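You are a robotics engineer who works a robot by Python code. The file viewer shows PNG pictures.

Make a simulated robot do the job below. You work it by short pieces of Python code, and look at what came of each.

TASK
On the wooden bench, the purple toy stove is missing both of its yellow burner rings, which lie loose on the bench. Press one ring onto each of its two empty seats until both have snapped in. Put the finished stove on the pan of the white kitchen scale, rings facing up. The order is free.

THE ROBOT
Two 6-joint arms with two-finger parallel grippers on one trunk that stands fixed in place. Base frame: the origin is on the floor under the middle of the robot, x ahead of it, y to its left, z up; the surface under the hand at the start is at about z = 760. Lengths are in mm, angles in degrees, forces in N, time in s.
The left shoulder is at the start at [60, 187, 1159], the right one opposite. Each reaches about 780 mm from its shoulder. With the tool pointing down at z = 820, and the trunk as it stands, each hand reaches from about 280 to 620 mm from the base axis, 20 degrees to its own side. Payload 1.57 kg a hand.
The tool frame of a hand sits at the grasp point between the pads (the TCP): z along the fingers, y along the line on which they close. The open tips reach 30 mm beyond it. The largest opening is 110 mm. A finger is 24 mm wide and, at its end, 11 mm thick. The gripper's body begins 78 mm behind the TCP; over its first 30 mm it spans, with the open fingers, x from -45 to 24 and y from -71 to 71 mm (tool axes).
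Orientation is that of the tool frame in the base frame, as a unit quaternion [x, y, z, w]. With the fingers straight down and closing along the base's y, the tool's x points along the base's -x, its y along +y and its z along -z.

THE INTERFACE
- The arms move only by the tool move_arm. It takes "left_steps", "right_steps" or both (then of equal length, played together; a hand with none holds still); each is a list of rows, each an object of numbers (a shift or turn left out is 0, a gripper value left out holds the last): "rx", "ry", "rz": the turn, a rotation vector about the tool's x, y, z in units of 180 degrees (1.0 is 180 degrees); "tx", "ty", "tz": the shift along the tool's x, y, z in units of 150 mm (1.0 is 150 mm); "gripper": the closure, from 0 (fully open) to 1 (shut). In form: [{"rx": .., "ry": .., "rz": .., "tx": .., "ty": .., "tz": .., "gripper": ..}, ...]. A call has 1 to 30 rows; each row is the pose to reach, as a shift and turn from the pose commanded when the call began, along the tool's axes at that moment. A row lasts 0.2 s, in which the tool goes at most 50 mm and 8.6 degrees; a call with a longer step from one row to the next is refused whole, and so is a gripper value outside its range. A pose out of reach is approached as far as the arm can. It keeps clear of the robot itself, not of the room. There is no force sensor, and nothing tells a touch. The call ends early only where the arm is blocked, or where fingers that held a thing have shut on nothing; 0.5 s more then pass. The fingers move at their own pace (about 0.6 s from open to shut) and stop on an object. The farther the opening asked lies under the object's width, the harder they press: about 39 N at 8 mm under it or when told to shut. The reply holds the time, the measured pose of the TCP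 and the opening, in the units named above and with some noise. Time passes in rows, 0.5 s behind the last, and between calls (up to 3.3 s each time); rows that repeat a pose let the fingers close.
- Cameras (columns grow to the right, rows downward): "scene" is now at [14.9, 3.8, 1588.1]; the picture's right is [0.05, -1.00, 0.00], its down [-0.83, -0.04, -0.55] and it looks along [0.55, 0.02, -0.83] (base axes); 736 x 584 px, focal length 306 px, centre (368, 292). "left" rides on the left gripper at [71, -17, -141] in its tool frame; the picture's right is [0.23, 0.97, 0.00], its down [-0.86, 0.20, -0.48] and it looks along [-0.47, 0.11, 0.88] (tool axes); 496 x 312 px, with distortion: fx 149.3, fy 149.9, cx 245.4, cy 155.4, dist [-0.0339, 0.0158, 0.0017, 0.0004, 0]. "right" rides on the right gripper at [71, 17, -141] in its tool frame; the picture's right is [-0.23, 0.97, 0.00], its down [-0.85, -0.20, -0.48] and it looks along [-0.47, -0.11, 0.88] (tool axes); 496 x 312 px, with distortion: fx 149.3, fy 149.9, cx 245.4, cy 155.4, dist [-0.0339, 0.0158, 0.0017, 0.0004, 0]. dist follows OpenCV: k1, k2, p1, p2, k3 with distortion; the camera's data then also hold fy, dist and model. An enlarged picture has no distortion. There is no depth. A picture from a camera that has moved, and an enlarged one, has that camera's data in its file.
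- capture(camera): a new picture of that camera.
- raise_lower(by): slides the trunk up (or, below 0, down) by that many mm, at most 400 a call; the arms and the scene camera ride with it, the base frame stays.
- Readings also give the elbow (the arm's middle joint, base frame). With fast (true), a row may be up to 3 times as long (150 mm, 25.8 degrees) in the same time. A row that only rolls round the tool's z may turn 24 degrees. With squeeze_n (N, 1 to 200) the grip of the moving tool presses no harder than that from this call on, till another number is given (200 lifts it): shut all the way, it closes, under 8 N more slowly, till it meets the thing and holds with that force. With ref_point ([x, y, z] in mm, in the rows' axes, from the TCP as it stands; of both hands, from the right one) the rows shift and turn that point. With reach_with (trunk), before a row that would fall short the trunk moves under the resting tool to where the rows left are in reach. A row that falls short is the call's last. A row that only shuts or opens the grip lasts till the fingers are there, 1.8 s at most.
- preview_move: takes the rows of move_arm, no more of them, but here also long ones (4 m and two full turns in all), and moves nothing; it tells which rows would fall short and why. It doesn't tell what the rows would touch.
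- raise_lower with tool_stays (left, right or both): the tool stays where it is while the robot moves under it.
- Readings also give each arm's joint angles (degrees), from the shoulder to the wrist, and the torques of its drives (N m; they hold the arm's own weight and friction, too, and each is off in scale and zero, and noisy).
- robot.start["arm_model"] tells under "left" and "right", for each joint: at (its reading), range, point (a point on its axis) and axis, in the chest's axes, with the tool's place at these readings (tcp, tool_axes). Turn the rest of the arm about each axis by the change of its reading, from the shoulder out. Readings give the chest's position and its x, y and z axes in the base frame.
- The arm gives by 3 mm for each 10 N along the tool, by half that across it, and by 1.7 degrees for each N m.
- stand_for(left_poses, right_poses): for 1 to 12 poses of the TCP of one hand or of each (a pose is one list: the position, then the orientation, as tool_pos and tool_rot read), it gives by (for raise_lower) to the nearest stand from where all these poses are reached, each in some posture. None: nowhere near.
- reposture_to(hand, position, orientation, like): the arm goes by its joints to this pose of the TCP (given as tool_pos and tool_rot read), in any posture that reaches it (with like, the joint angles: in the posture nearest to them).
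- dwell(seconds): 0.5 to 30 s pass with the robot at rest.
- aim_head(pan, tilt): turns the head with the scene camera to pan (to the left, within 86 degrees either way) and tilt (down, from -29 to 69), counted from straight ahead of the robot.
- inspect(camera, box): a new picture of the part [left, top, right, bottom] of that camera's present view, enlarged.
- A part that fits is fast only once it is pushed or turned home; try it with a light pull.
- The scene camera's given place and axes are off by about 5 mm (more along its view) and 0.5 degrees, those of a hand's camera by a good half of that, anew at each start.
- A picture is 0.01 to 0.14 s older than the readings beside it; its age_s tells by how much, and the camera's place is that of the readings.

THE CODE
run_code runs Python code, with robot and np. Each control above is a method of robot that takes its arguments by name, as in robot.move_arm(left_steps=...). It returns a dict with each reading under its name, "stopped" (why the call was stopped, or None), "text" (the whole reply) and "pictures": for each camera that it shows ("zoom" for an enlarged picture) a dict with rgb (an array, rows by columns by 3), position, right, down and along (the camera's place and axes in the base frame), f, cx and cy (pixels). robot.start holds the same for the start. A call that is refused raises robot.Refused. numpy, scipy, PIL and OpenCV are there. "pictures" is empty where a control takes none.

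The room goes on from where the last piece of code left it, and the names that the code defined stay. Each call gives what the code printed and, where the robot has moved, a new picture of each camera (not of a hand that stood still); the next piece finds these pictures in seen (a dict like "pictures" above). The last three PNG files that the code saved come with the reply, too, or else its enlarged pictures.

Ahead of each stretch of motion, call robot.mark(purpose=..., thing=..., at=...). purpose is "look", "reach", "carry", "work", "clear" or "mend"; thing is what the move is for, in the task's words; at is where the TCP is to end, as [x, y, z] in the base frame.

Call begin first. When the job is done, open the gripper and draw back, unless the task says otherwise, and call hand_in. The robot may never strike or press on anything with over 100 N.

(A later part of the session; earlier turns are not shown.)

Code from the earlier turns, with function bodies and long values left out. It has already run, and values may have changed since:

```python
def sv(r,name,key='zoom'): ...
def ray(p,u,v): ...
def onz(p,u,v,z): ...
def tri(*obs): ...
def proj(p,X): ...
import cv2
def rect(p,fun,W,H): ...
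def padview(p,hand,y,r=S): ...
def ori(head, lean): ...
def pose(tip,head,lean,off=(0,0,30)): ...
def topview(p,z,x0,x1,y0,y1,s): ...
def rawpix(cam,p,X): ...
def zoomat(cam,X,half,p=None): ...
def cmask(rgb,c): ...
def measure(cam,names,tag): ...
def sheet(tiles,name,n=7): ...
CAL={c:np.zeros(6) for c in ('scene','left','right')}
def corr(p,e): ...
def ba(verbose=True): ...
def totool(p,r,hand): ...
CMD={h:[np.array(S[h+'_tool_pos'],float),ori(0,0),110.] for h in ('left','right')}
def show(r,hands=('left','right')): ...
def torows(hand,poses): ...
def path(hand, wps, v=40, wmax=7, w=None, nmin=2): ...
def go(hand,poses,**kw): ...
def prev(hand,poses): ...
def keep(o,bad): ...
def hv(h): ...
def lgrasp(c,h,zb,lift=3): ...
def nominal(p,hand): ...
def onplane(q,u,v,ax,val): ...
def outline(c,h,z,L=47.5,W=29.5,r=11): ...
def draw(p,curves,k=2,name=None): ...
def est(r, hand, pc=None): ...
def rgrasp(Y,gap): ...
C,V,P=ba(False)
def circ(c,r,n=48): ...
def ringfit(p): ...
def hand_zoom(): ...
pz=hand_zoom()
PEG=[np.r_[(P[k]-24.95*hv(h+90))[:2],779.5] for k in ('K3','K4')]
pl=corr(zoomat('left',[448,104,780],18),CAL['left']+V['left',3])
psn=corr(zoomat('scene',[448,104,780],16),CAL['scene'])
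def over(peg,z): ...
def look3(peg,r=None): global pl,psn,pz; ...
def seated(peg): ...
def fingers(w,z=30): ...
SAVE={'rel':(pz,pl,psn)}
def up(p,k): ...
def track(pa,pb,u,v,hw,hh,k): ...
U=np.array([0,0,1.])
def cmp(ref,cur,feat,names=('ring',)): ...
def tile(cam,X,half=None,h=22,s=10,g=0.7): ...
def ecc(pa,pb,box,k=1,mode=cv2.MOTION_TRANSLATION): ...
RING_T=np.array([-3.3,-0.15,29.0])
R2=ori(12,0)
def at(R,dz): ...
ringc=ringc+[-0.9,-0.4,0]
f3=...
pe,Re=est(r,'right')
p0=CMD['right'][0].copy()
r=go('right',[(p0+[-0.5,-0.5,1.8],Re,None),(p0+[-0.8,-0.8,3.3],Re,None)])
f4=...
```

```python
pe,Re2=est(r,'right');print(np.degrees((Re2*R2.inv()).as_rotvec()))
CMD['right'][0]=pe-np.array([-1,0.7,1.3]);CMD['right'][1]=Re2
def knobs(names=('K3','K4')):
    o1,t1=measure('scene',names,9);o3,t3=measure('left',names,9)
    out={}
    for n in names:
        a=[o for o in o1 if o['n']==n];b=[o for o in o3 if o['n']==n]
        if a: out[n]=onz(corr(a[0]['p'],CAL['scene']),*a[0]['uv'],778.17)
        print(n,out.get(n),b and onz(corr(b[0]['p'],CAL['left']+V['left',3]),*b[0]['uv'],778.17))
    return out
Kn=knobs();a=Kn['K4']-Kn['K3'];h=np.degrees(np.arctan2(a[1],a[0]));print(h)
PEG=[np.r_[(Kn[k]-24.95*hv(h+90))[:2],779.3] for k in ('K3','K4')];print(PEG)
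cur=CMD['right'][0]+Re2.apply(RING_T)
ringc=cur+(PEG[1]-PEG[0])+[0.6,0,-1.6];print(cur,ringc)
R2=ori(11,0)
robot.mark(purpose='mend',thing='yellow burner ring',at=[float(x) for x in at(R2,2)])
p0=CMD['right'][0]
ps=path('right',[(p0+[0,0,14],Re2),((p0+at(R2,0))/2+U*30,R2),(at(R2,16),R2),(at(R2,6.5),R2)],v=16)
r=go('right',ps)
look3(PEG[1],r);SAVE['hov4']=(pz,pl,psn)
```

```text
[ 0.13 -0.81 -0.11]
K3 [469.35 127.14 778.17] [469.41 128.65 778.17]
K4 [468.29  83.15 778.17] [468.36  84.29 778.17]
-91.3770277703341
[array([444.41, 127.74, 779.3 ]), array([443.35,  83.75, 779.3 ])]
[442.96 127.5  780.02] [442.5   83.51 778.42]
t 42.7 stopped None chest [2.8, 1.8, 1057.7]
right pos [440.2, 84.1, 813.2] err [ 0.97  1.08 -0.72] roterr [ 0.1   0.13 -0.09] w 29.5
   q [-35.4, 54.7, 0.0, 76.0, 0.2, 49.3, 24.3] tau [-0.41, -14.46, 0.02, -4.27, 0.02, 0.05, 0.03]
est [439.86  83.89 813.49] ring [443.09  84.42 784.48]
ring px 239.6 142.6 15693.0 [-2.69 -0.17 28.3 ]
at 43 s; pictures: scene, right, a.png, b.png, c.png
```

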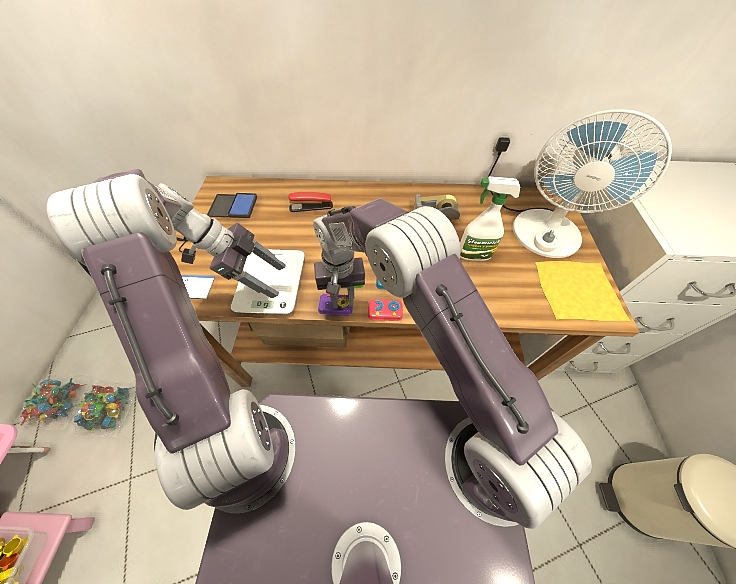

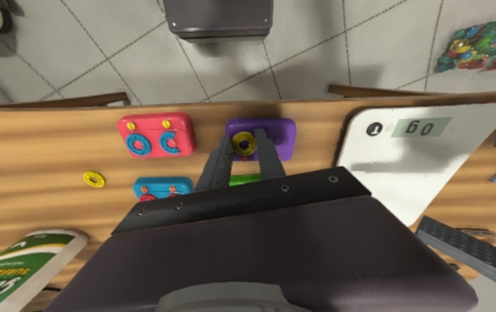

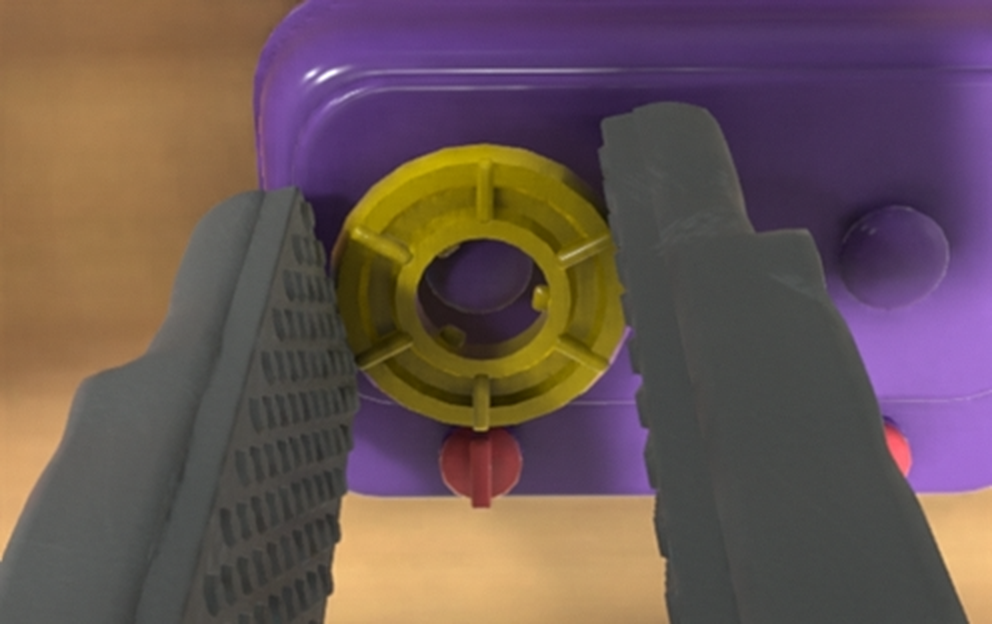

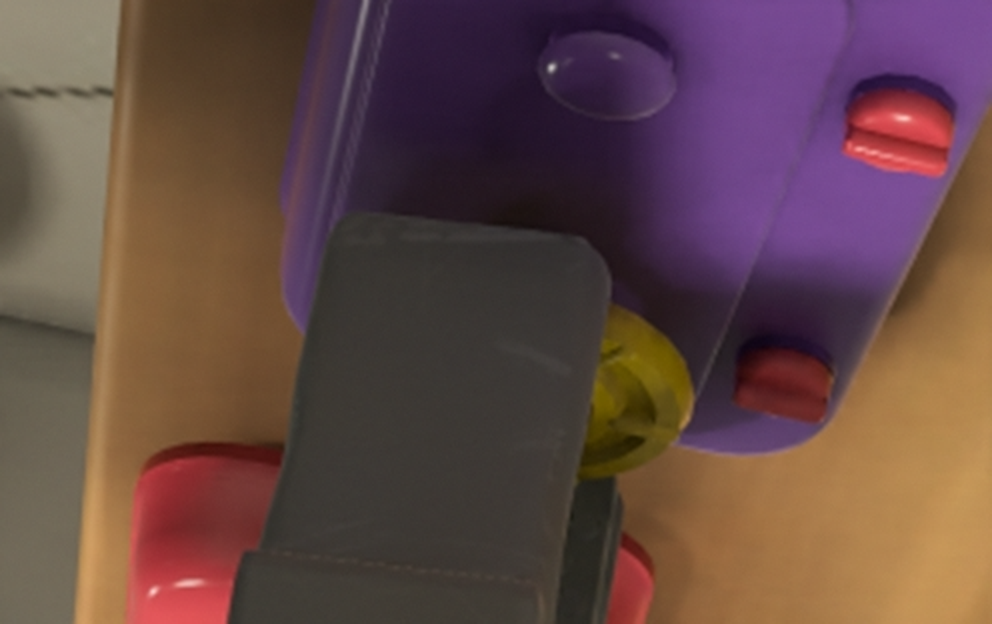

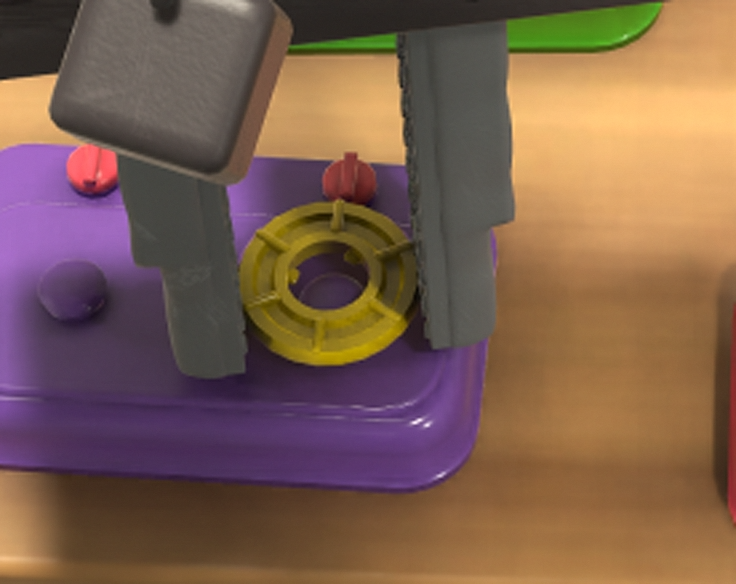

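```python
ringc=ringc+[-0.5,-0.4,0]
robot.mark(purpose='work',thing='yellow burner ring',at=[float(x) for x in at(R2,3)])
r=go('right',[(at(R2,3.2),R2,None)])
look3(PEG[1],r);SAVE['low4']=(pz,pl,psn)
r=go('right',[(at(R2,3.2),R2,36)])
look3(PEG[1],r);SAVE['rel4']=(pz,pl,psn)
f5={'knob':((784,383,52,42),(349,179,30,28)),'ring':((645,395,45,75),(330,283,70,70)),'finger':((570,255,50,35),(462,335,40,24))}
cmp(SAVE['hov4'],SAVE['low4'],f5,('ring','finger'))
cmp(SAVE['hov4'],SAVE['rel4'],f5,('ring',))
```

```text
t 43.3 stopped None chest [2.8, 1.9, 1057.7]
right pos [440.3, 84.1, 811.2] err [1.57 1.48 0.58] roterr [ 0.1   0.13 -0.09] w 29.5
   q [-35.4, 55.0, 0.0, 76.1, 0.2, 48.8, 24.3] tau [0.07, -14.2, 0.12, -4.54, 0.05, 0.1, -0.01]
est [439.8   83.71 811.68] ring [443.02  84.26 782.68]
ring px 239.8 142.7 15678.5 [-2.71 -0.13 28.3 ]
t 44.1 stopped None chest [2.8, 1.9, 1057.7]
right pos [440.2, 83.7, 811.2] err [1.47 1.08 0.58] roterr [ 0.1   0.13 -0.09] w 36.4
   q [-35.4, 55.0, 0.0, 76.1, 0.2, 48.9, 24.3] tau [-0.28, -14.68, -0.01, -4.45, 0.05, 0.14, -0.01]
est [439.72  83.42 811.72] ring [442.92  83.96 782.71]
ring px 241.1 139.6 15784.5 [-2.1   0.29 28.3 ]
ring [-1.04 -0.59 -3.04] 0.88 0.97
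finger [-1.03 -0.39 -3.28] 0.98 0.92
ring [-1.29 -0.96 -4.53] 0.68 0.86
at 44 s; pictures: scene, right, a.png, b.png, c.png
```

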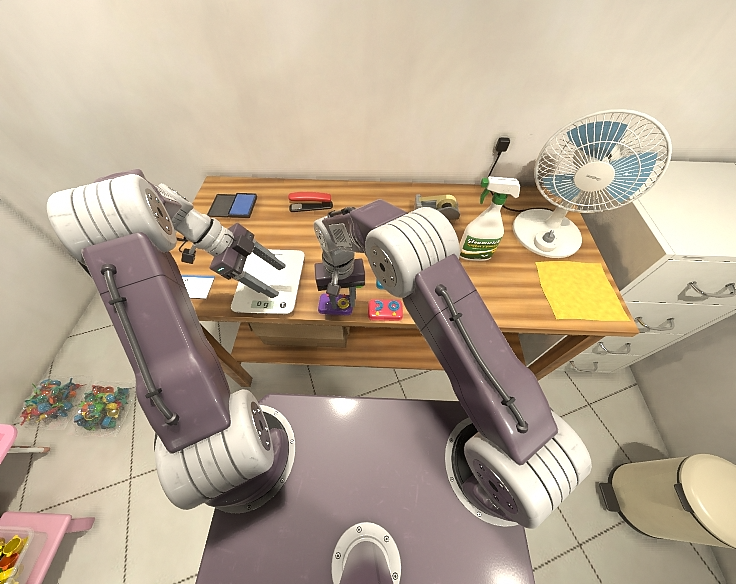

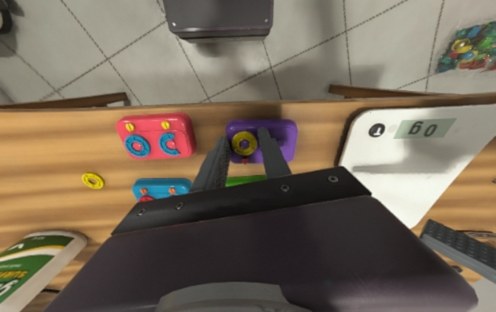

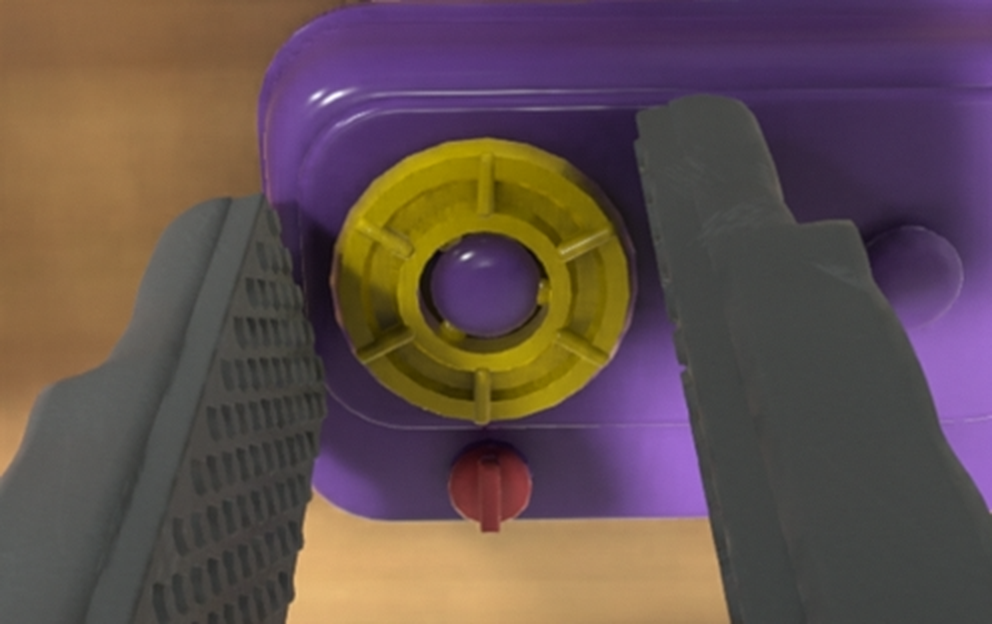

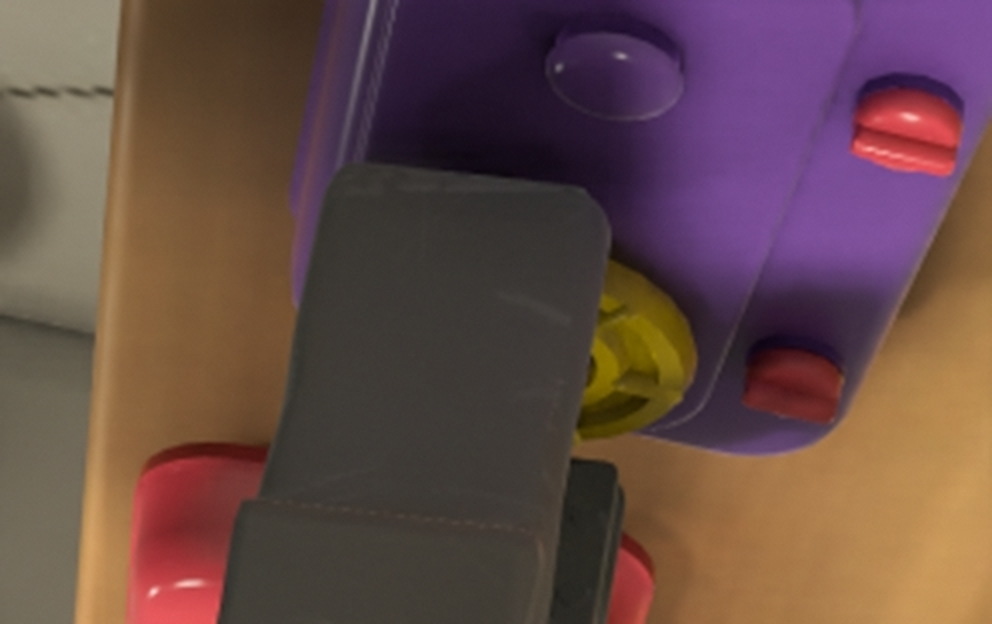

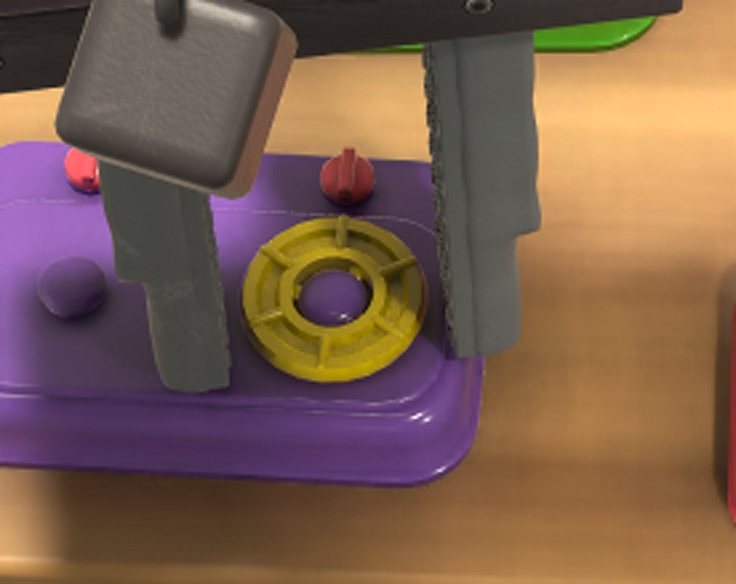

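```python
def crop(p,c,h,k,g=.65):
    im=p['rgb'][c[1]-h:c[1]+h,c[0]-h:c[0]+h]
    return cv2.resize((255*(im/255.)**g).astype(np.uint8),(k,k),interpolation=cv2.INTER_CUBIC)
tl=[crop(SAVE[s][0],(241,144),85,440) for s in ('hov4','low4','rel4','grip3')]+[crop(SAVE[s][2],(333,292),105,440) for s in ('hov4','low4','rel4','grip3')]+[crop(SAVE[s][1],(350,180),85,440) for s in ('hov4','low4','rel4','grip3')]
sheet(tl,'sheet.png',4)
a=SAVE['hov4']
for s in ('low4','rel4'): print(s,ecc(a[1],SAVE[s][1],(418,30,484,92)),ecc(a[2],SAVE[s][2],(400,440,500,500)))
```

```text
low4 [ 3.71 -0.25] [-0.33 -5.24]
rel4 [ 4.07 -0.28] [-0.5  -4.96]
at 44 s; pictures: sheet.png
```

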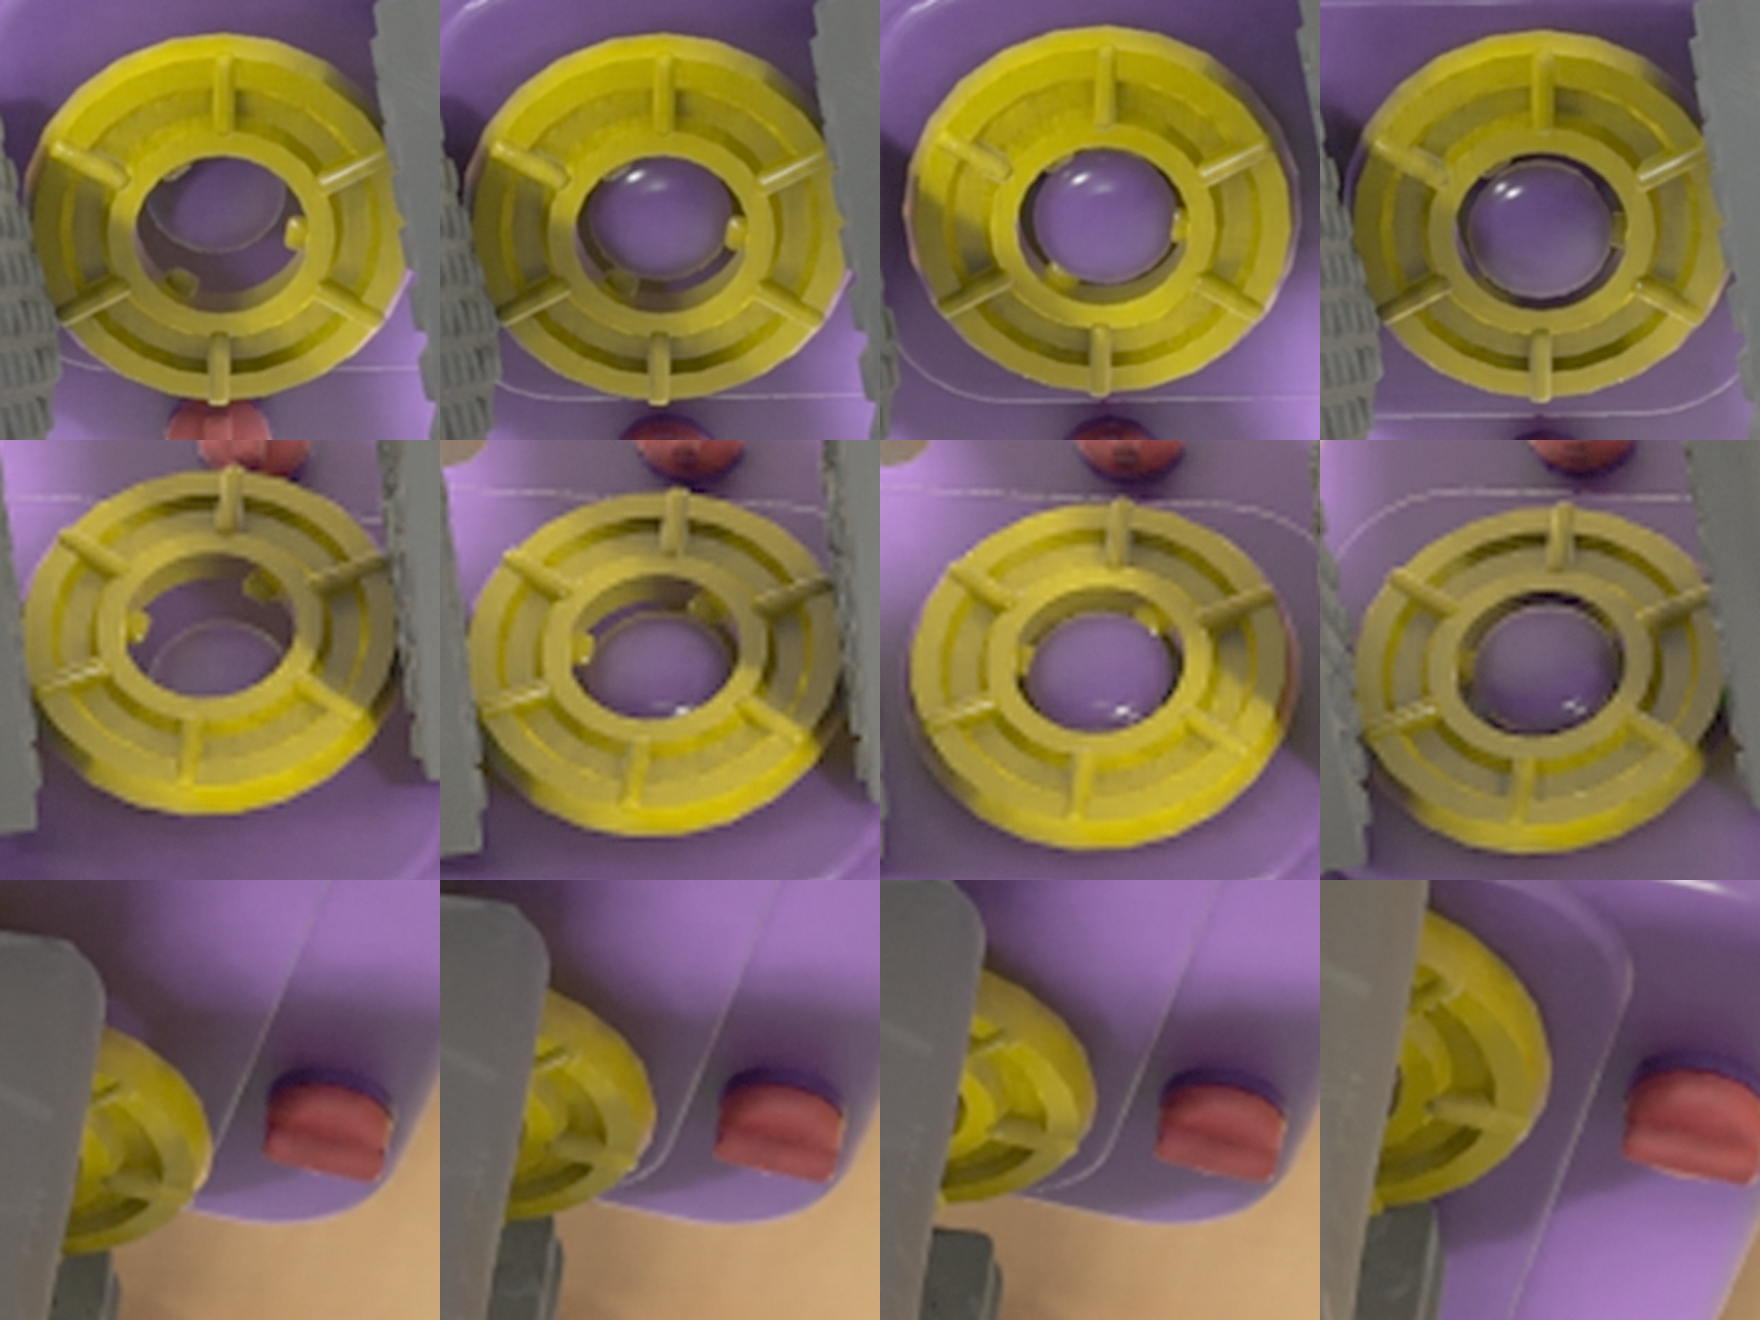

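```python
pc=at(R2,3.2)+2.8*hv(11)
r=go('right',[(pc+U*5,R2,None),(pc+U*5,R2,15.5),(pc+U*2.5,R2,None)])
look3(PEG[1],r);SAVE['t0']=(pz,pl,psn)
```

```text
t 45.6 stopped None chest [2.8, 1.8, 1057.7]
right pos [441.2, 83.3, 813.4] err [-0.28  0.14  0.28] roterr [-0.02  0.23 -0.09] w 15.5
   q [-35.2, 55.2, 0.0, 75.1, 0.2, 49.8, 24.2] tau [-0.62, -14.3, 0.23, -4.34, 0.03, 0.08, 0.0]
est [441.53  83.52 813.2 ] ring [444.68  83.98 784.18]
ring px 232.7 122.3 9654.0 [ 2.02 -0.52 28.3 ]
at 46 s; pictures: scene, right, a.png, b.png, c.png
```

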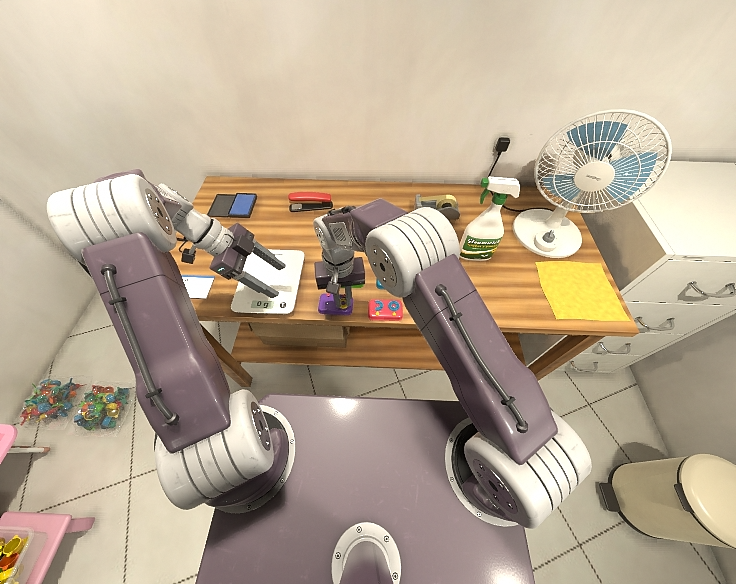

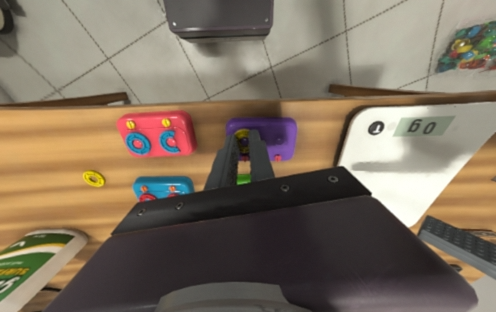

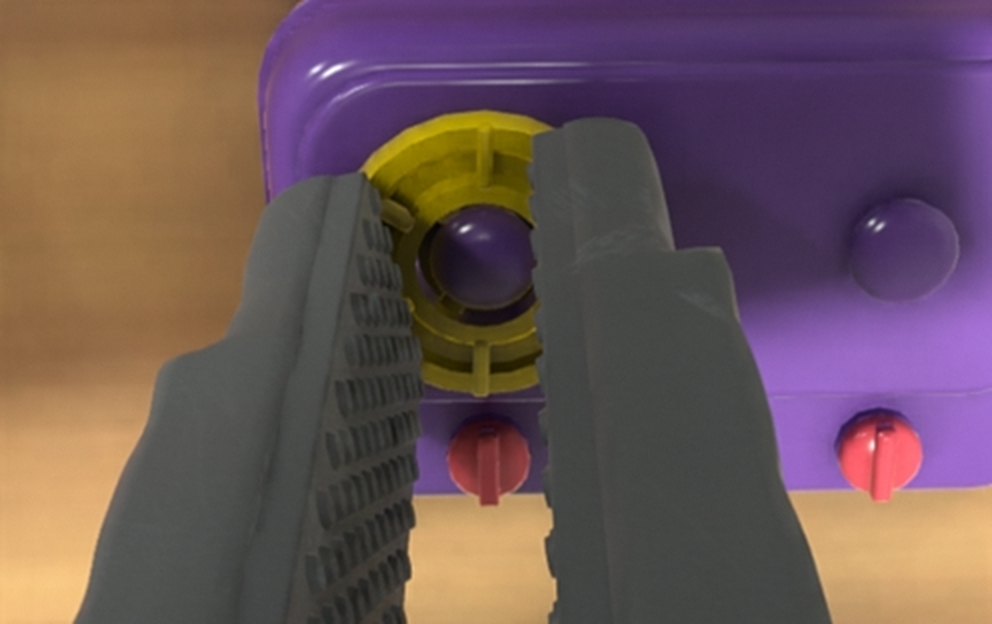

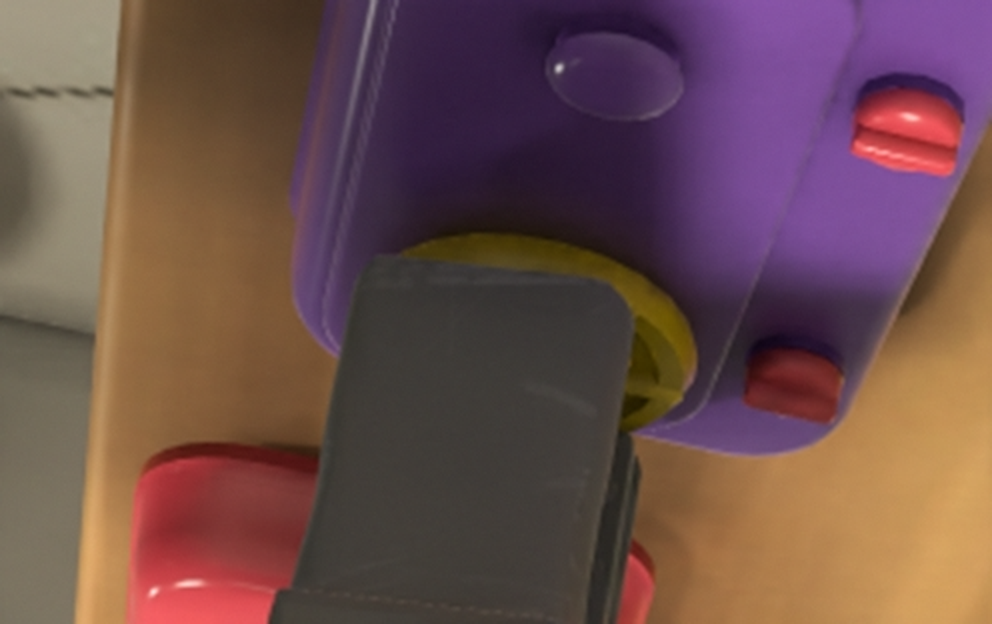

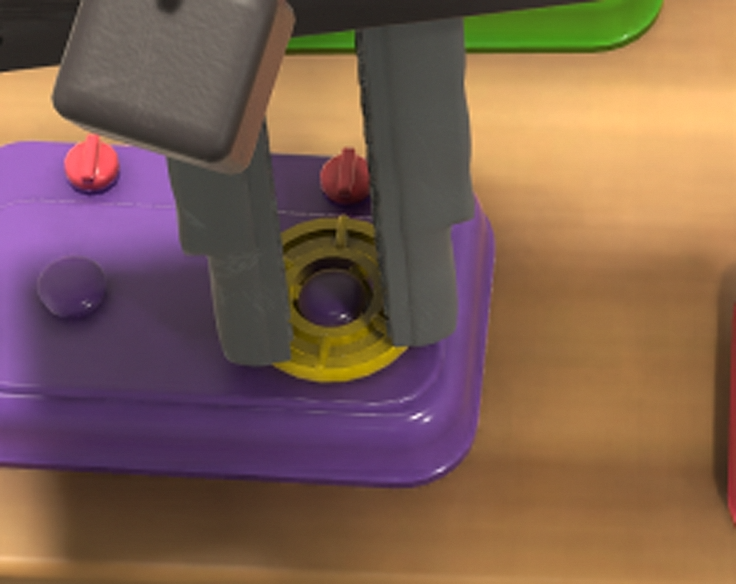

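```python
f6={'knob':((794,383,52,42),(92,165,30,30)),'ring':((672,330,32,70),(335,368,45,18))}
def ring_dz(a,b,boxr,boxk,pxmm):
    d=ecc(a[1],b[1],boxr)-ecc(a[1],b[1],boxk);return d,d[1]/pxmm
pxmm=(proj(pl,PEG[1]+U)-proj(pl,PEG[1]))[1];print(pxmm)
tl=[]
for d in (-1,-3,-5,-7,-9):
    r=go('right',[(pc+U*d,R2,None)])
    look3(PEG[1],r);SAVE['t',d]=(pz,pl,psn)
    dd,dz=ring_dz(SAVE['t0'],SAVE['t',d],(322,135,354,200),(370,168,424,214),pxmm);print(d,dd,dz)
    cmp(SAVE['t0'],SAVE['t',d],f6)
    if dz<-1.0: break
```

```text
4.531131184363602
t 46.1 stopped None chest [2.5, 1.8, 1057.7]
right pos [442.1, 84.1, 809.4] err [ 0.62  0.94 -0.22] roterr [-0.02  0.23 -0.09] w 15.5
   q [-35.2, 55.4, 0.0, 75.2, 0.2, 49.5, 24.2] tau [-0.01, -12.59, -0.06, -3.6, 0.03, 0.12, 0.06]
est [441.52  83.68 810.17] ring [444.68  84.16 781.15]
ring px 232.3 123.2 9493.0 [ 1.85 -0.64 28.3 ]
-1 [ 1.16 -5.79] -1.2770646943077544
ring [ 0.22  0.12 -1.12] 0.96 0.98
at 46 s; pictures: scene, a.png, b.png, c.png
```

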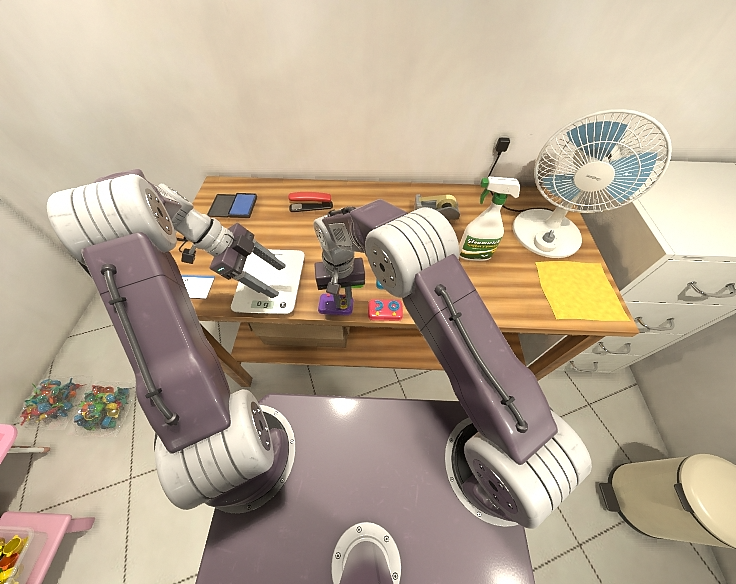

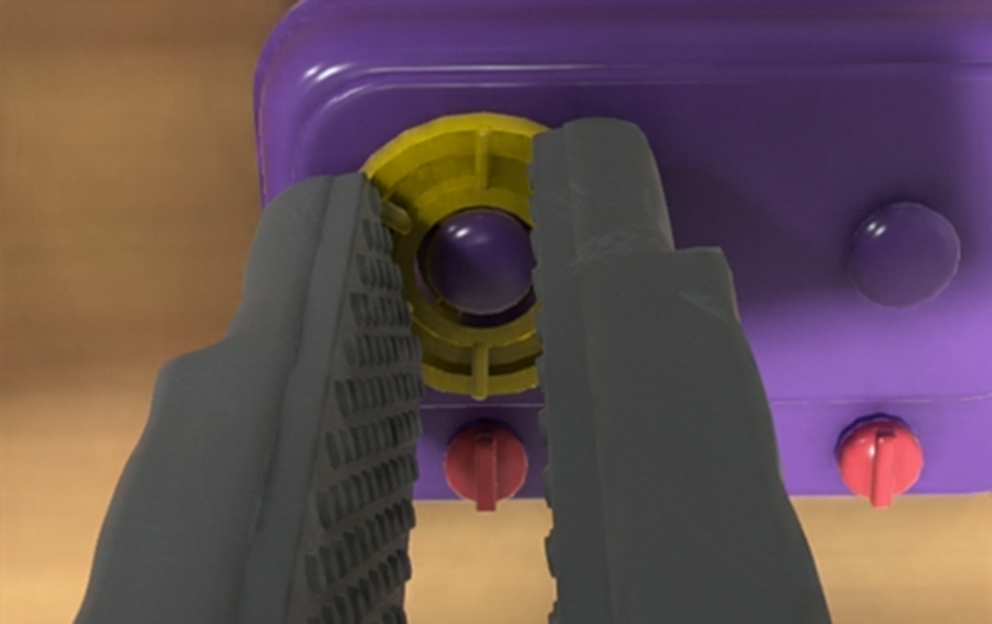

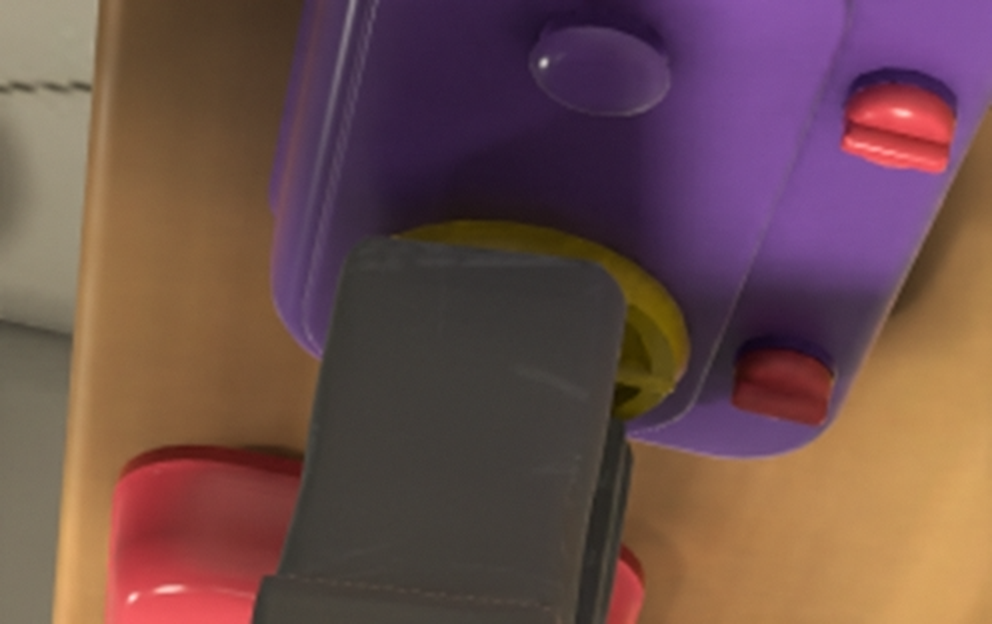

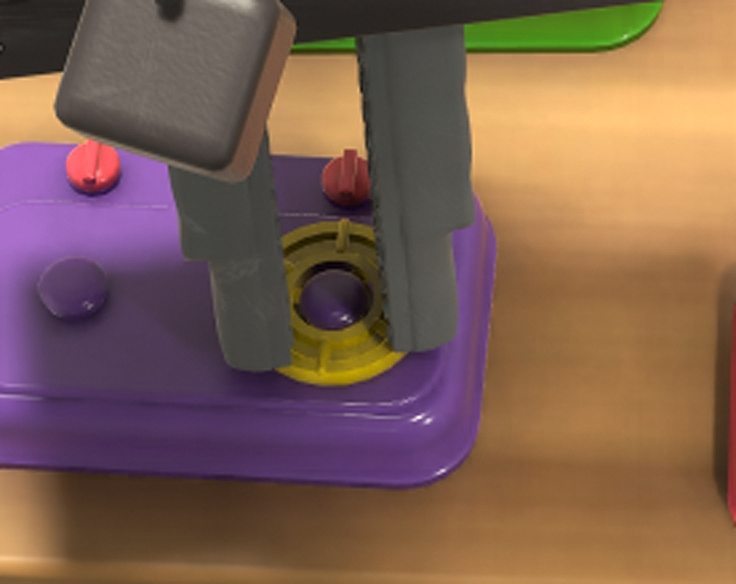

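```python
for d in (-3.2,):
    r=go('right',[(pc+U*d,R2,None)])
    look3(PEG[1],r);SAVE['t',d]=(pz,pl,psn)
    dd,dz=ring_dz(SAVE['t0'],SAVE['t',d],(322,135,354,200),(370,168,424,214),pxmm);print(d,dd,dz)
    cmp(SAVE['t0'],SAVE['t',d],f6)
```

```text
t 46.5 stopped None chest [0.3, 2.0, 1058.0]
right pos [442.1, 84.1, 809.2] err [0.62 0.94 1.78] roterr [ 0.1   0.13 -0.09] w 15.5
   q [-35.2, 55.5, 0.0, 75.1, 0.2, 49.4, 24.2] tau [-0.22, -9.38, -0.05, -2.76, 0.05, -0.05, 0.0]
est [441.49  83.73 809.98] ring [444.7   84.25 780.97]
ring px 232.5 123.3 9546.0 [ 1.83 -0.6  28.3 ]
-3.2 [ 1.26 -5.94] -1.310264480530905
ring [ 0.21  0.21 -1.12] 0.96 0.98
at 47 s; pictures: scene, a.png, b.png, c.png
```

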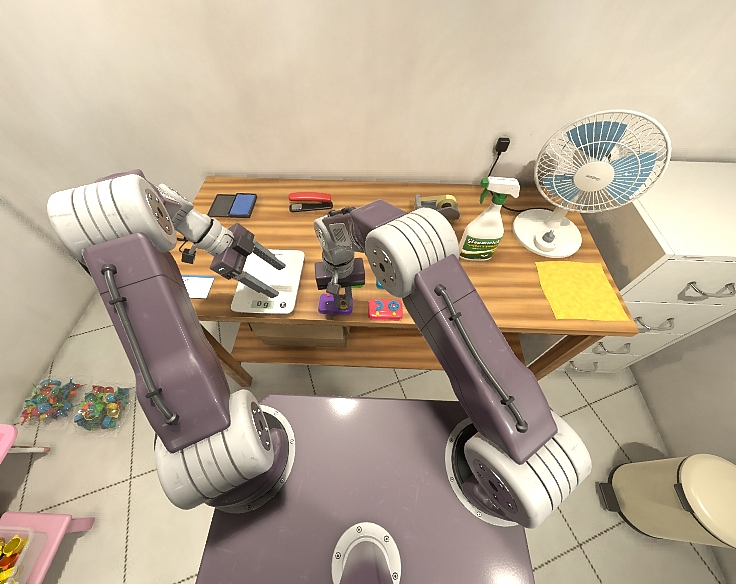

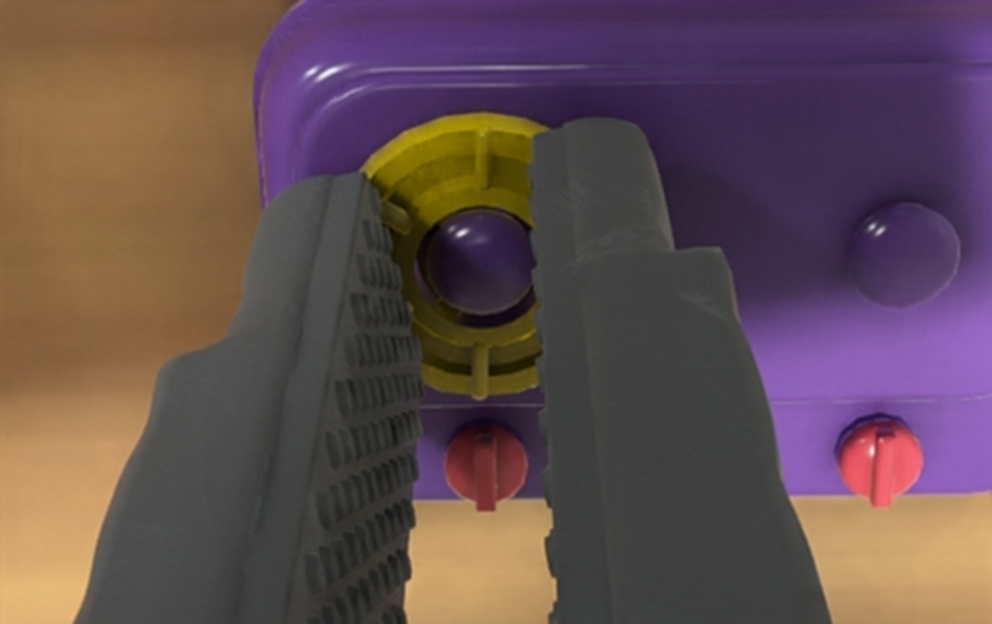

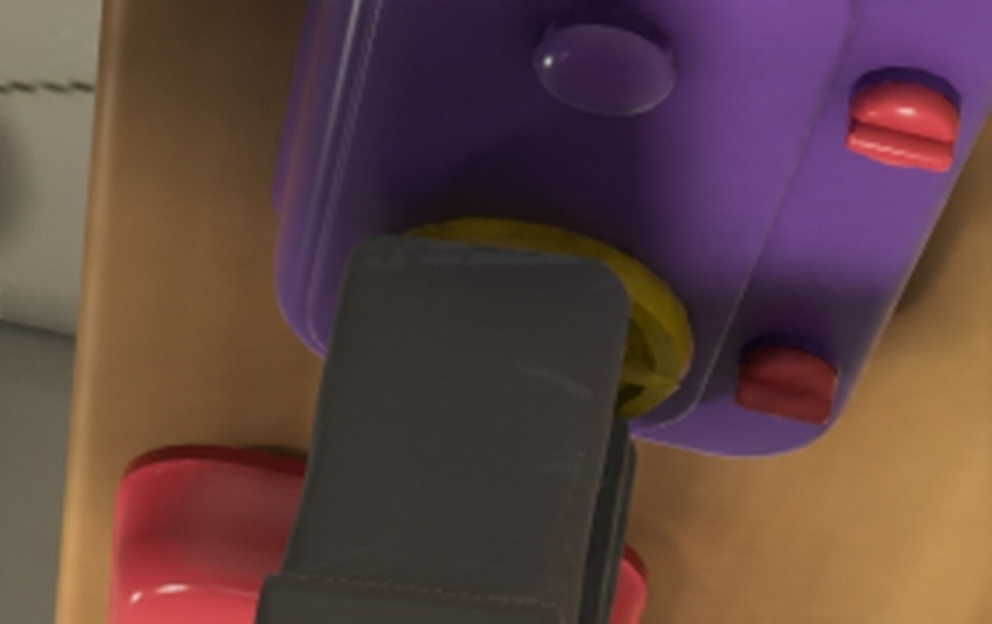

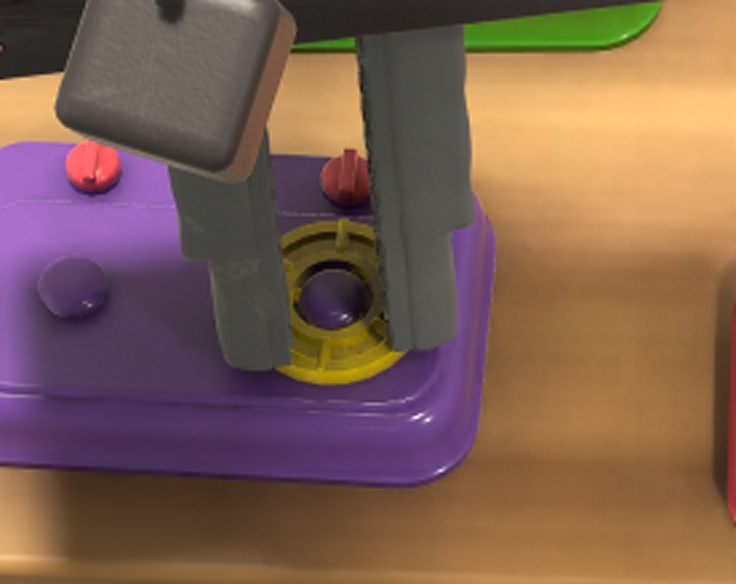

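```python
r=go('right',[(pc+U*2.5,R2,None),(pc+U*2.5,R2,36),(pc+U*-2.3,R2,None)])
look3(PEG[1],r);SAVE['a5']=(pz,pl,psn)
f7={'knob':((794,383,52,42),(347,177,30,28)),'ring':((650,350,42,80),(333,300,70,70)),'finger':((570,205,50,35),(480,345,40,24))}
cmp(SAVE['rel4'],SAVE['a5'],f7,('ring','finger'))
```

```text
t 47.6 stopped None chest [1.9, 1.2, 1057.7]
right pos [441.5, 84.0, 807.6] err [ 0.02  0.84 -0.72] roterr [-0.02  0.23 -0.09] w 36.5
   q [-35.4, 55.7, 0.0, 75.2, 0.1, 49.1, 24.3] tau [-0.33, -14.83, -0.02, -4.33, 0.05, 0.05, 0.01]
est [441.14  83.66 807.58] ring [444.27  84.13 778.56]
ring px 237.6 134.7 16135.0 [-0.87 -0.18 28.3 ]
ring [ 0.36  0.18 -1.18] 0.91 0.97
finger [ 2.32  0.71 -3.13] 0.96 0.94
at 48 s; pictures: scene, right, a.png, b.png, c.png
```

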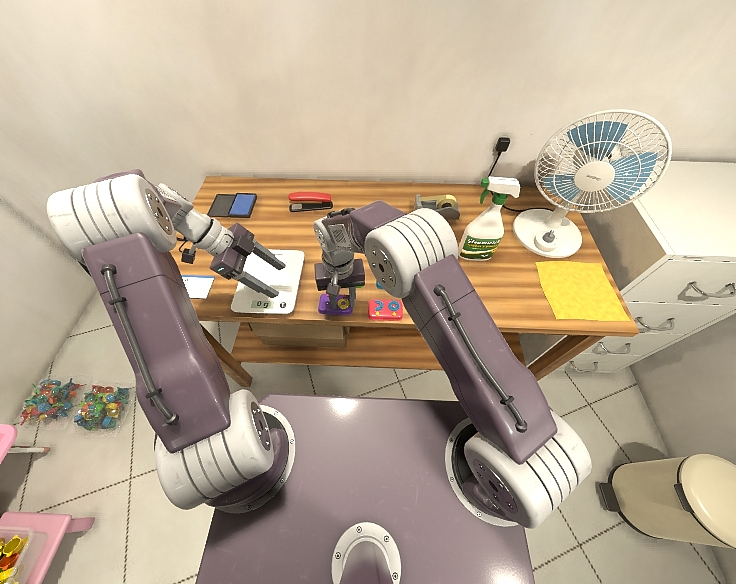

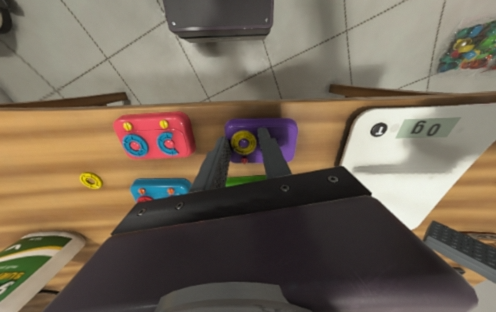

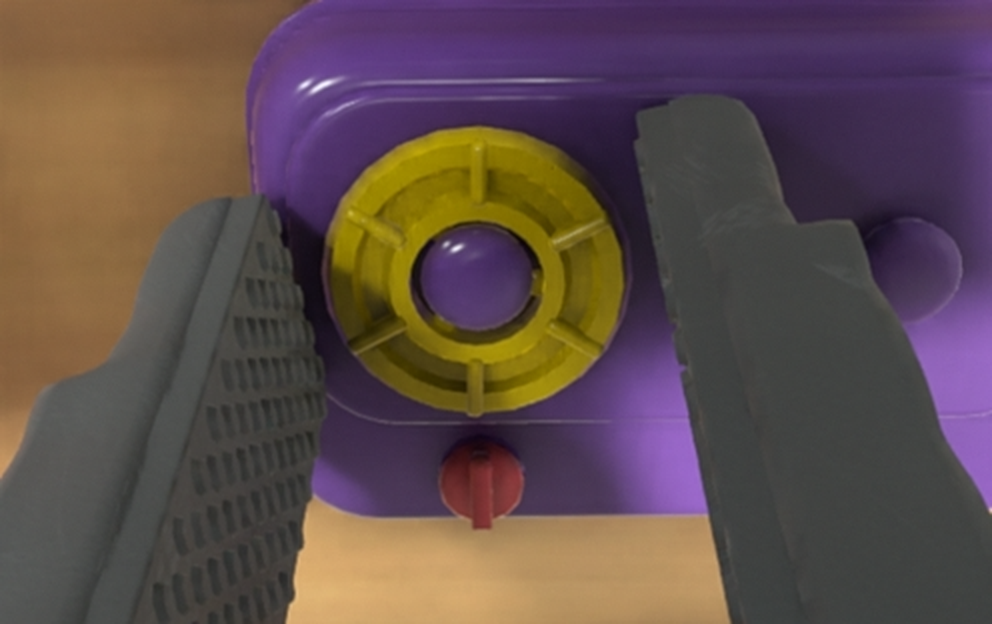

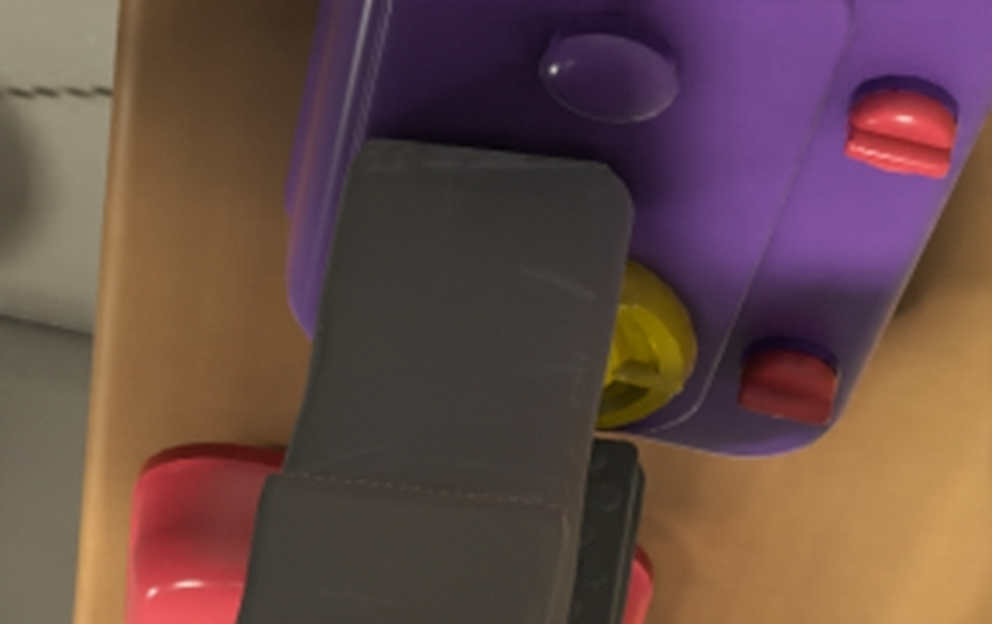

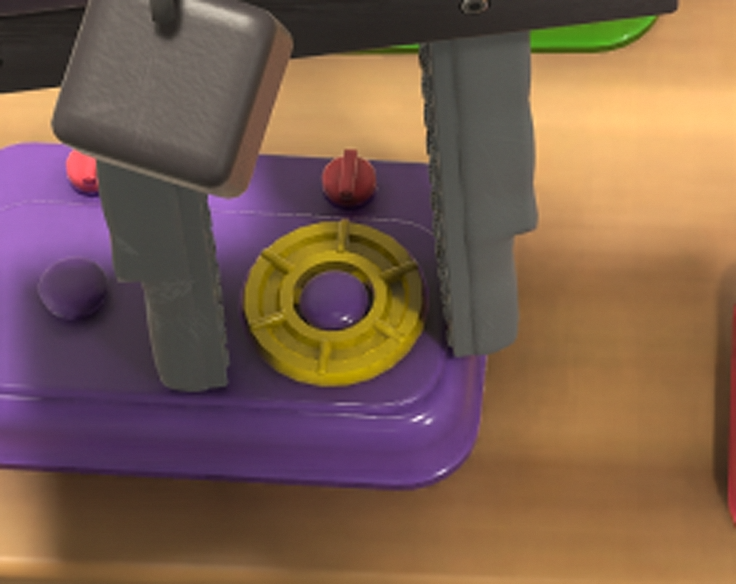

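```python
r=go('right',[(pc+U*-1.0,R2,None),(pc+U*-1.0,R2,0)],squeeze_n=7)
look3(PEG[1],r);SAVE['g5']=(pz,pl,psn)
cmp(SAVE['rel4'],SAVE['g5'],f7)
r=go('right',[(pc+U*0,R2,None),(pc+U*1.2,R2,None)])
look3(PEG[1],r);SAVE['p5']=(pz,pl,psn)
cmp(SAVE['rel4'],SAVE['p5'],f7)
a=SAVE['a5']
for s in ('g5','p5'): print(s,'knob3',ecc(a[1],SAVE[s][1],(418,30,484,92)),'knob4',ecc(a[1],SAVE[s][1],(368,166,422,214)),'floor',ecc(a[1],SAVE[s][1],(10,25,70,70)))
```

```text
t 50.1 stopped None chest [1.2, 0.9, 1058.4]
right pos [442.7, 84.3, 811.4] err [1.22 1.14 1.78] roterr [-0.11 -0.01  0.02] w 0.5
   q [-35.4, 55.5, 0.0, 74.9, -0.1, 49.6, 24.5] tau [-0.19, -11.9, 0.02, -3.87, -0.03, 0.12, 0.0]
est [442.19  84.6  811.56] ring [445.46  85.02 782.56]
ring px 264.6 88.3 5536.5 [ 7.73  7.39 28.3 ]
ring [1.51 2.76 0.02] 0.56 0.32
t 50.6 stopped None chest [1.6, 1.0, 1058.3]
right pos [442.6, 84.1, 811.5] err [ 1.12  0.94 -0.32] roterr [-0.13  0.1   0.02] w 0.6
   q [-35.4, 55.4, 0.0, 75.0, -0.1, 49.6, 24.5] tau [-0.46, -14.94, -0.12, -4.38, 0.01, 0.22, 0.07]
est [442.08  84.4  811.65] ring [445.31  84.81 782.65]
ring px 264.9 88.2 5546.5 [ 7.74  7.45 28.3 ]
ring [-2.41  0.31 -4.41] 0.58 0.33
g5 knob3 [ 4.63 -7.25] knob4 [-2.86 -4.53] floor [-10.02  -2.35]
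p5 knob3 [ 6.   -4.12] knob4 [-0.1  -4.38] floor [ 0.45 -0.12]
at 51 s; pictures: scene, right, a.png, b.png, c.png
```

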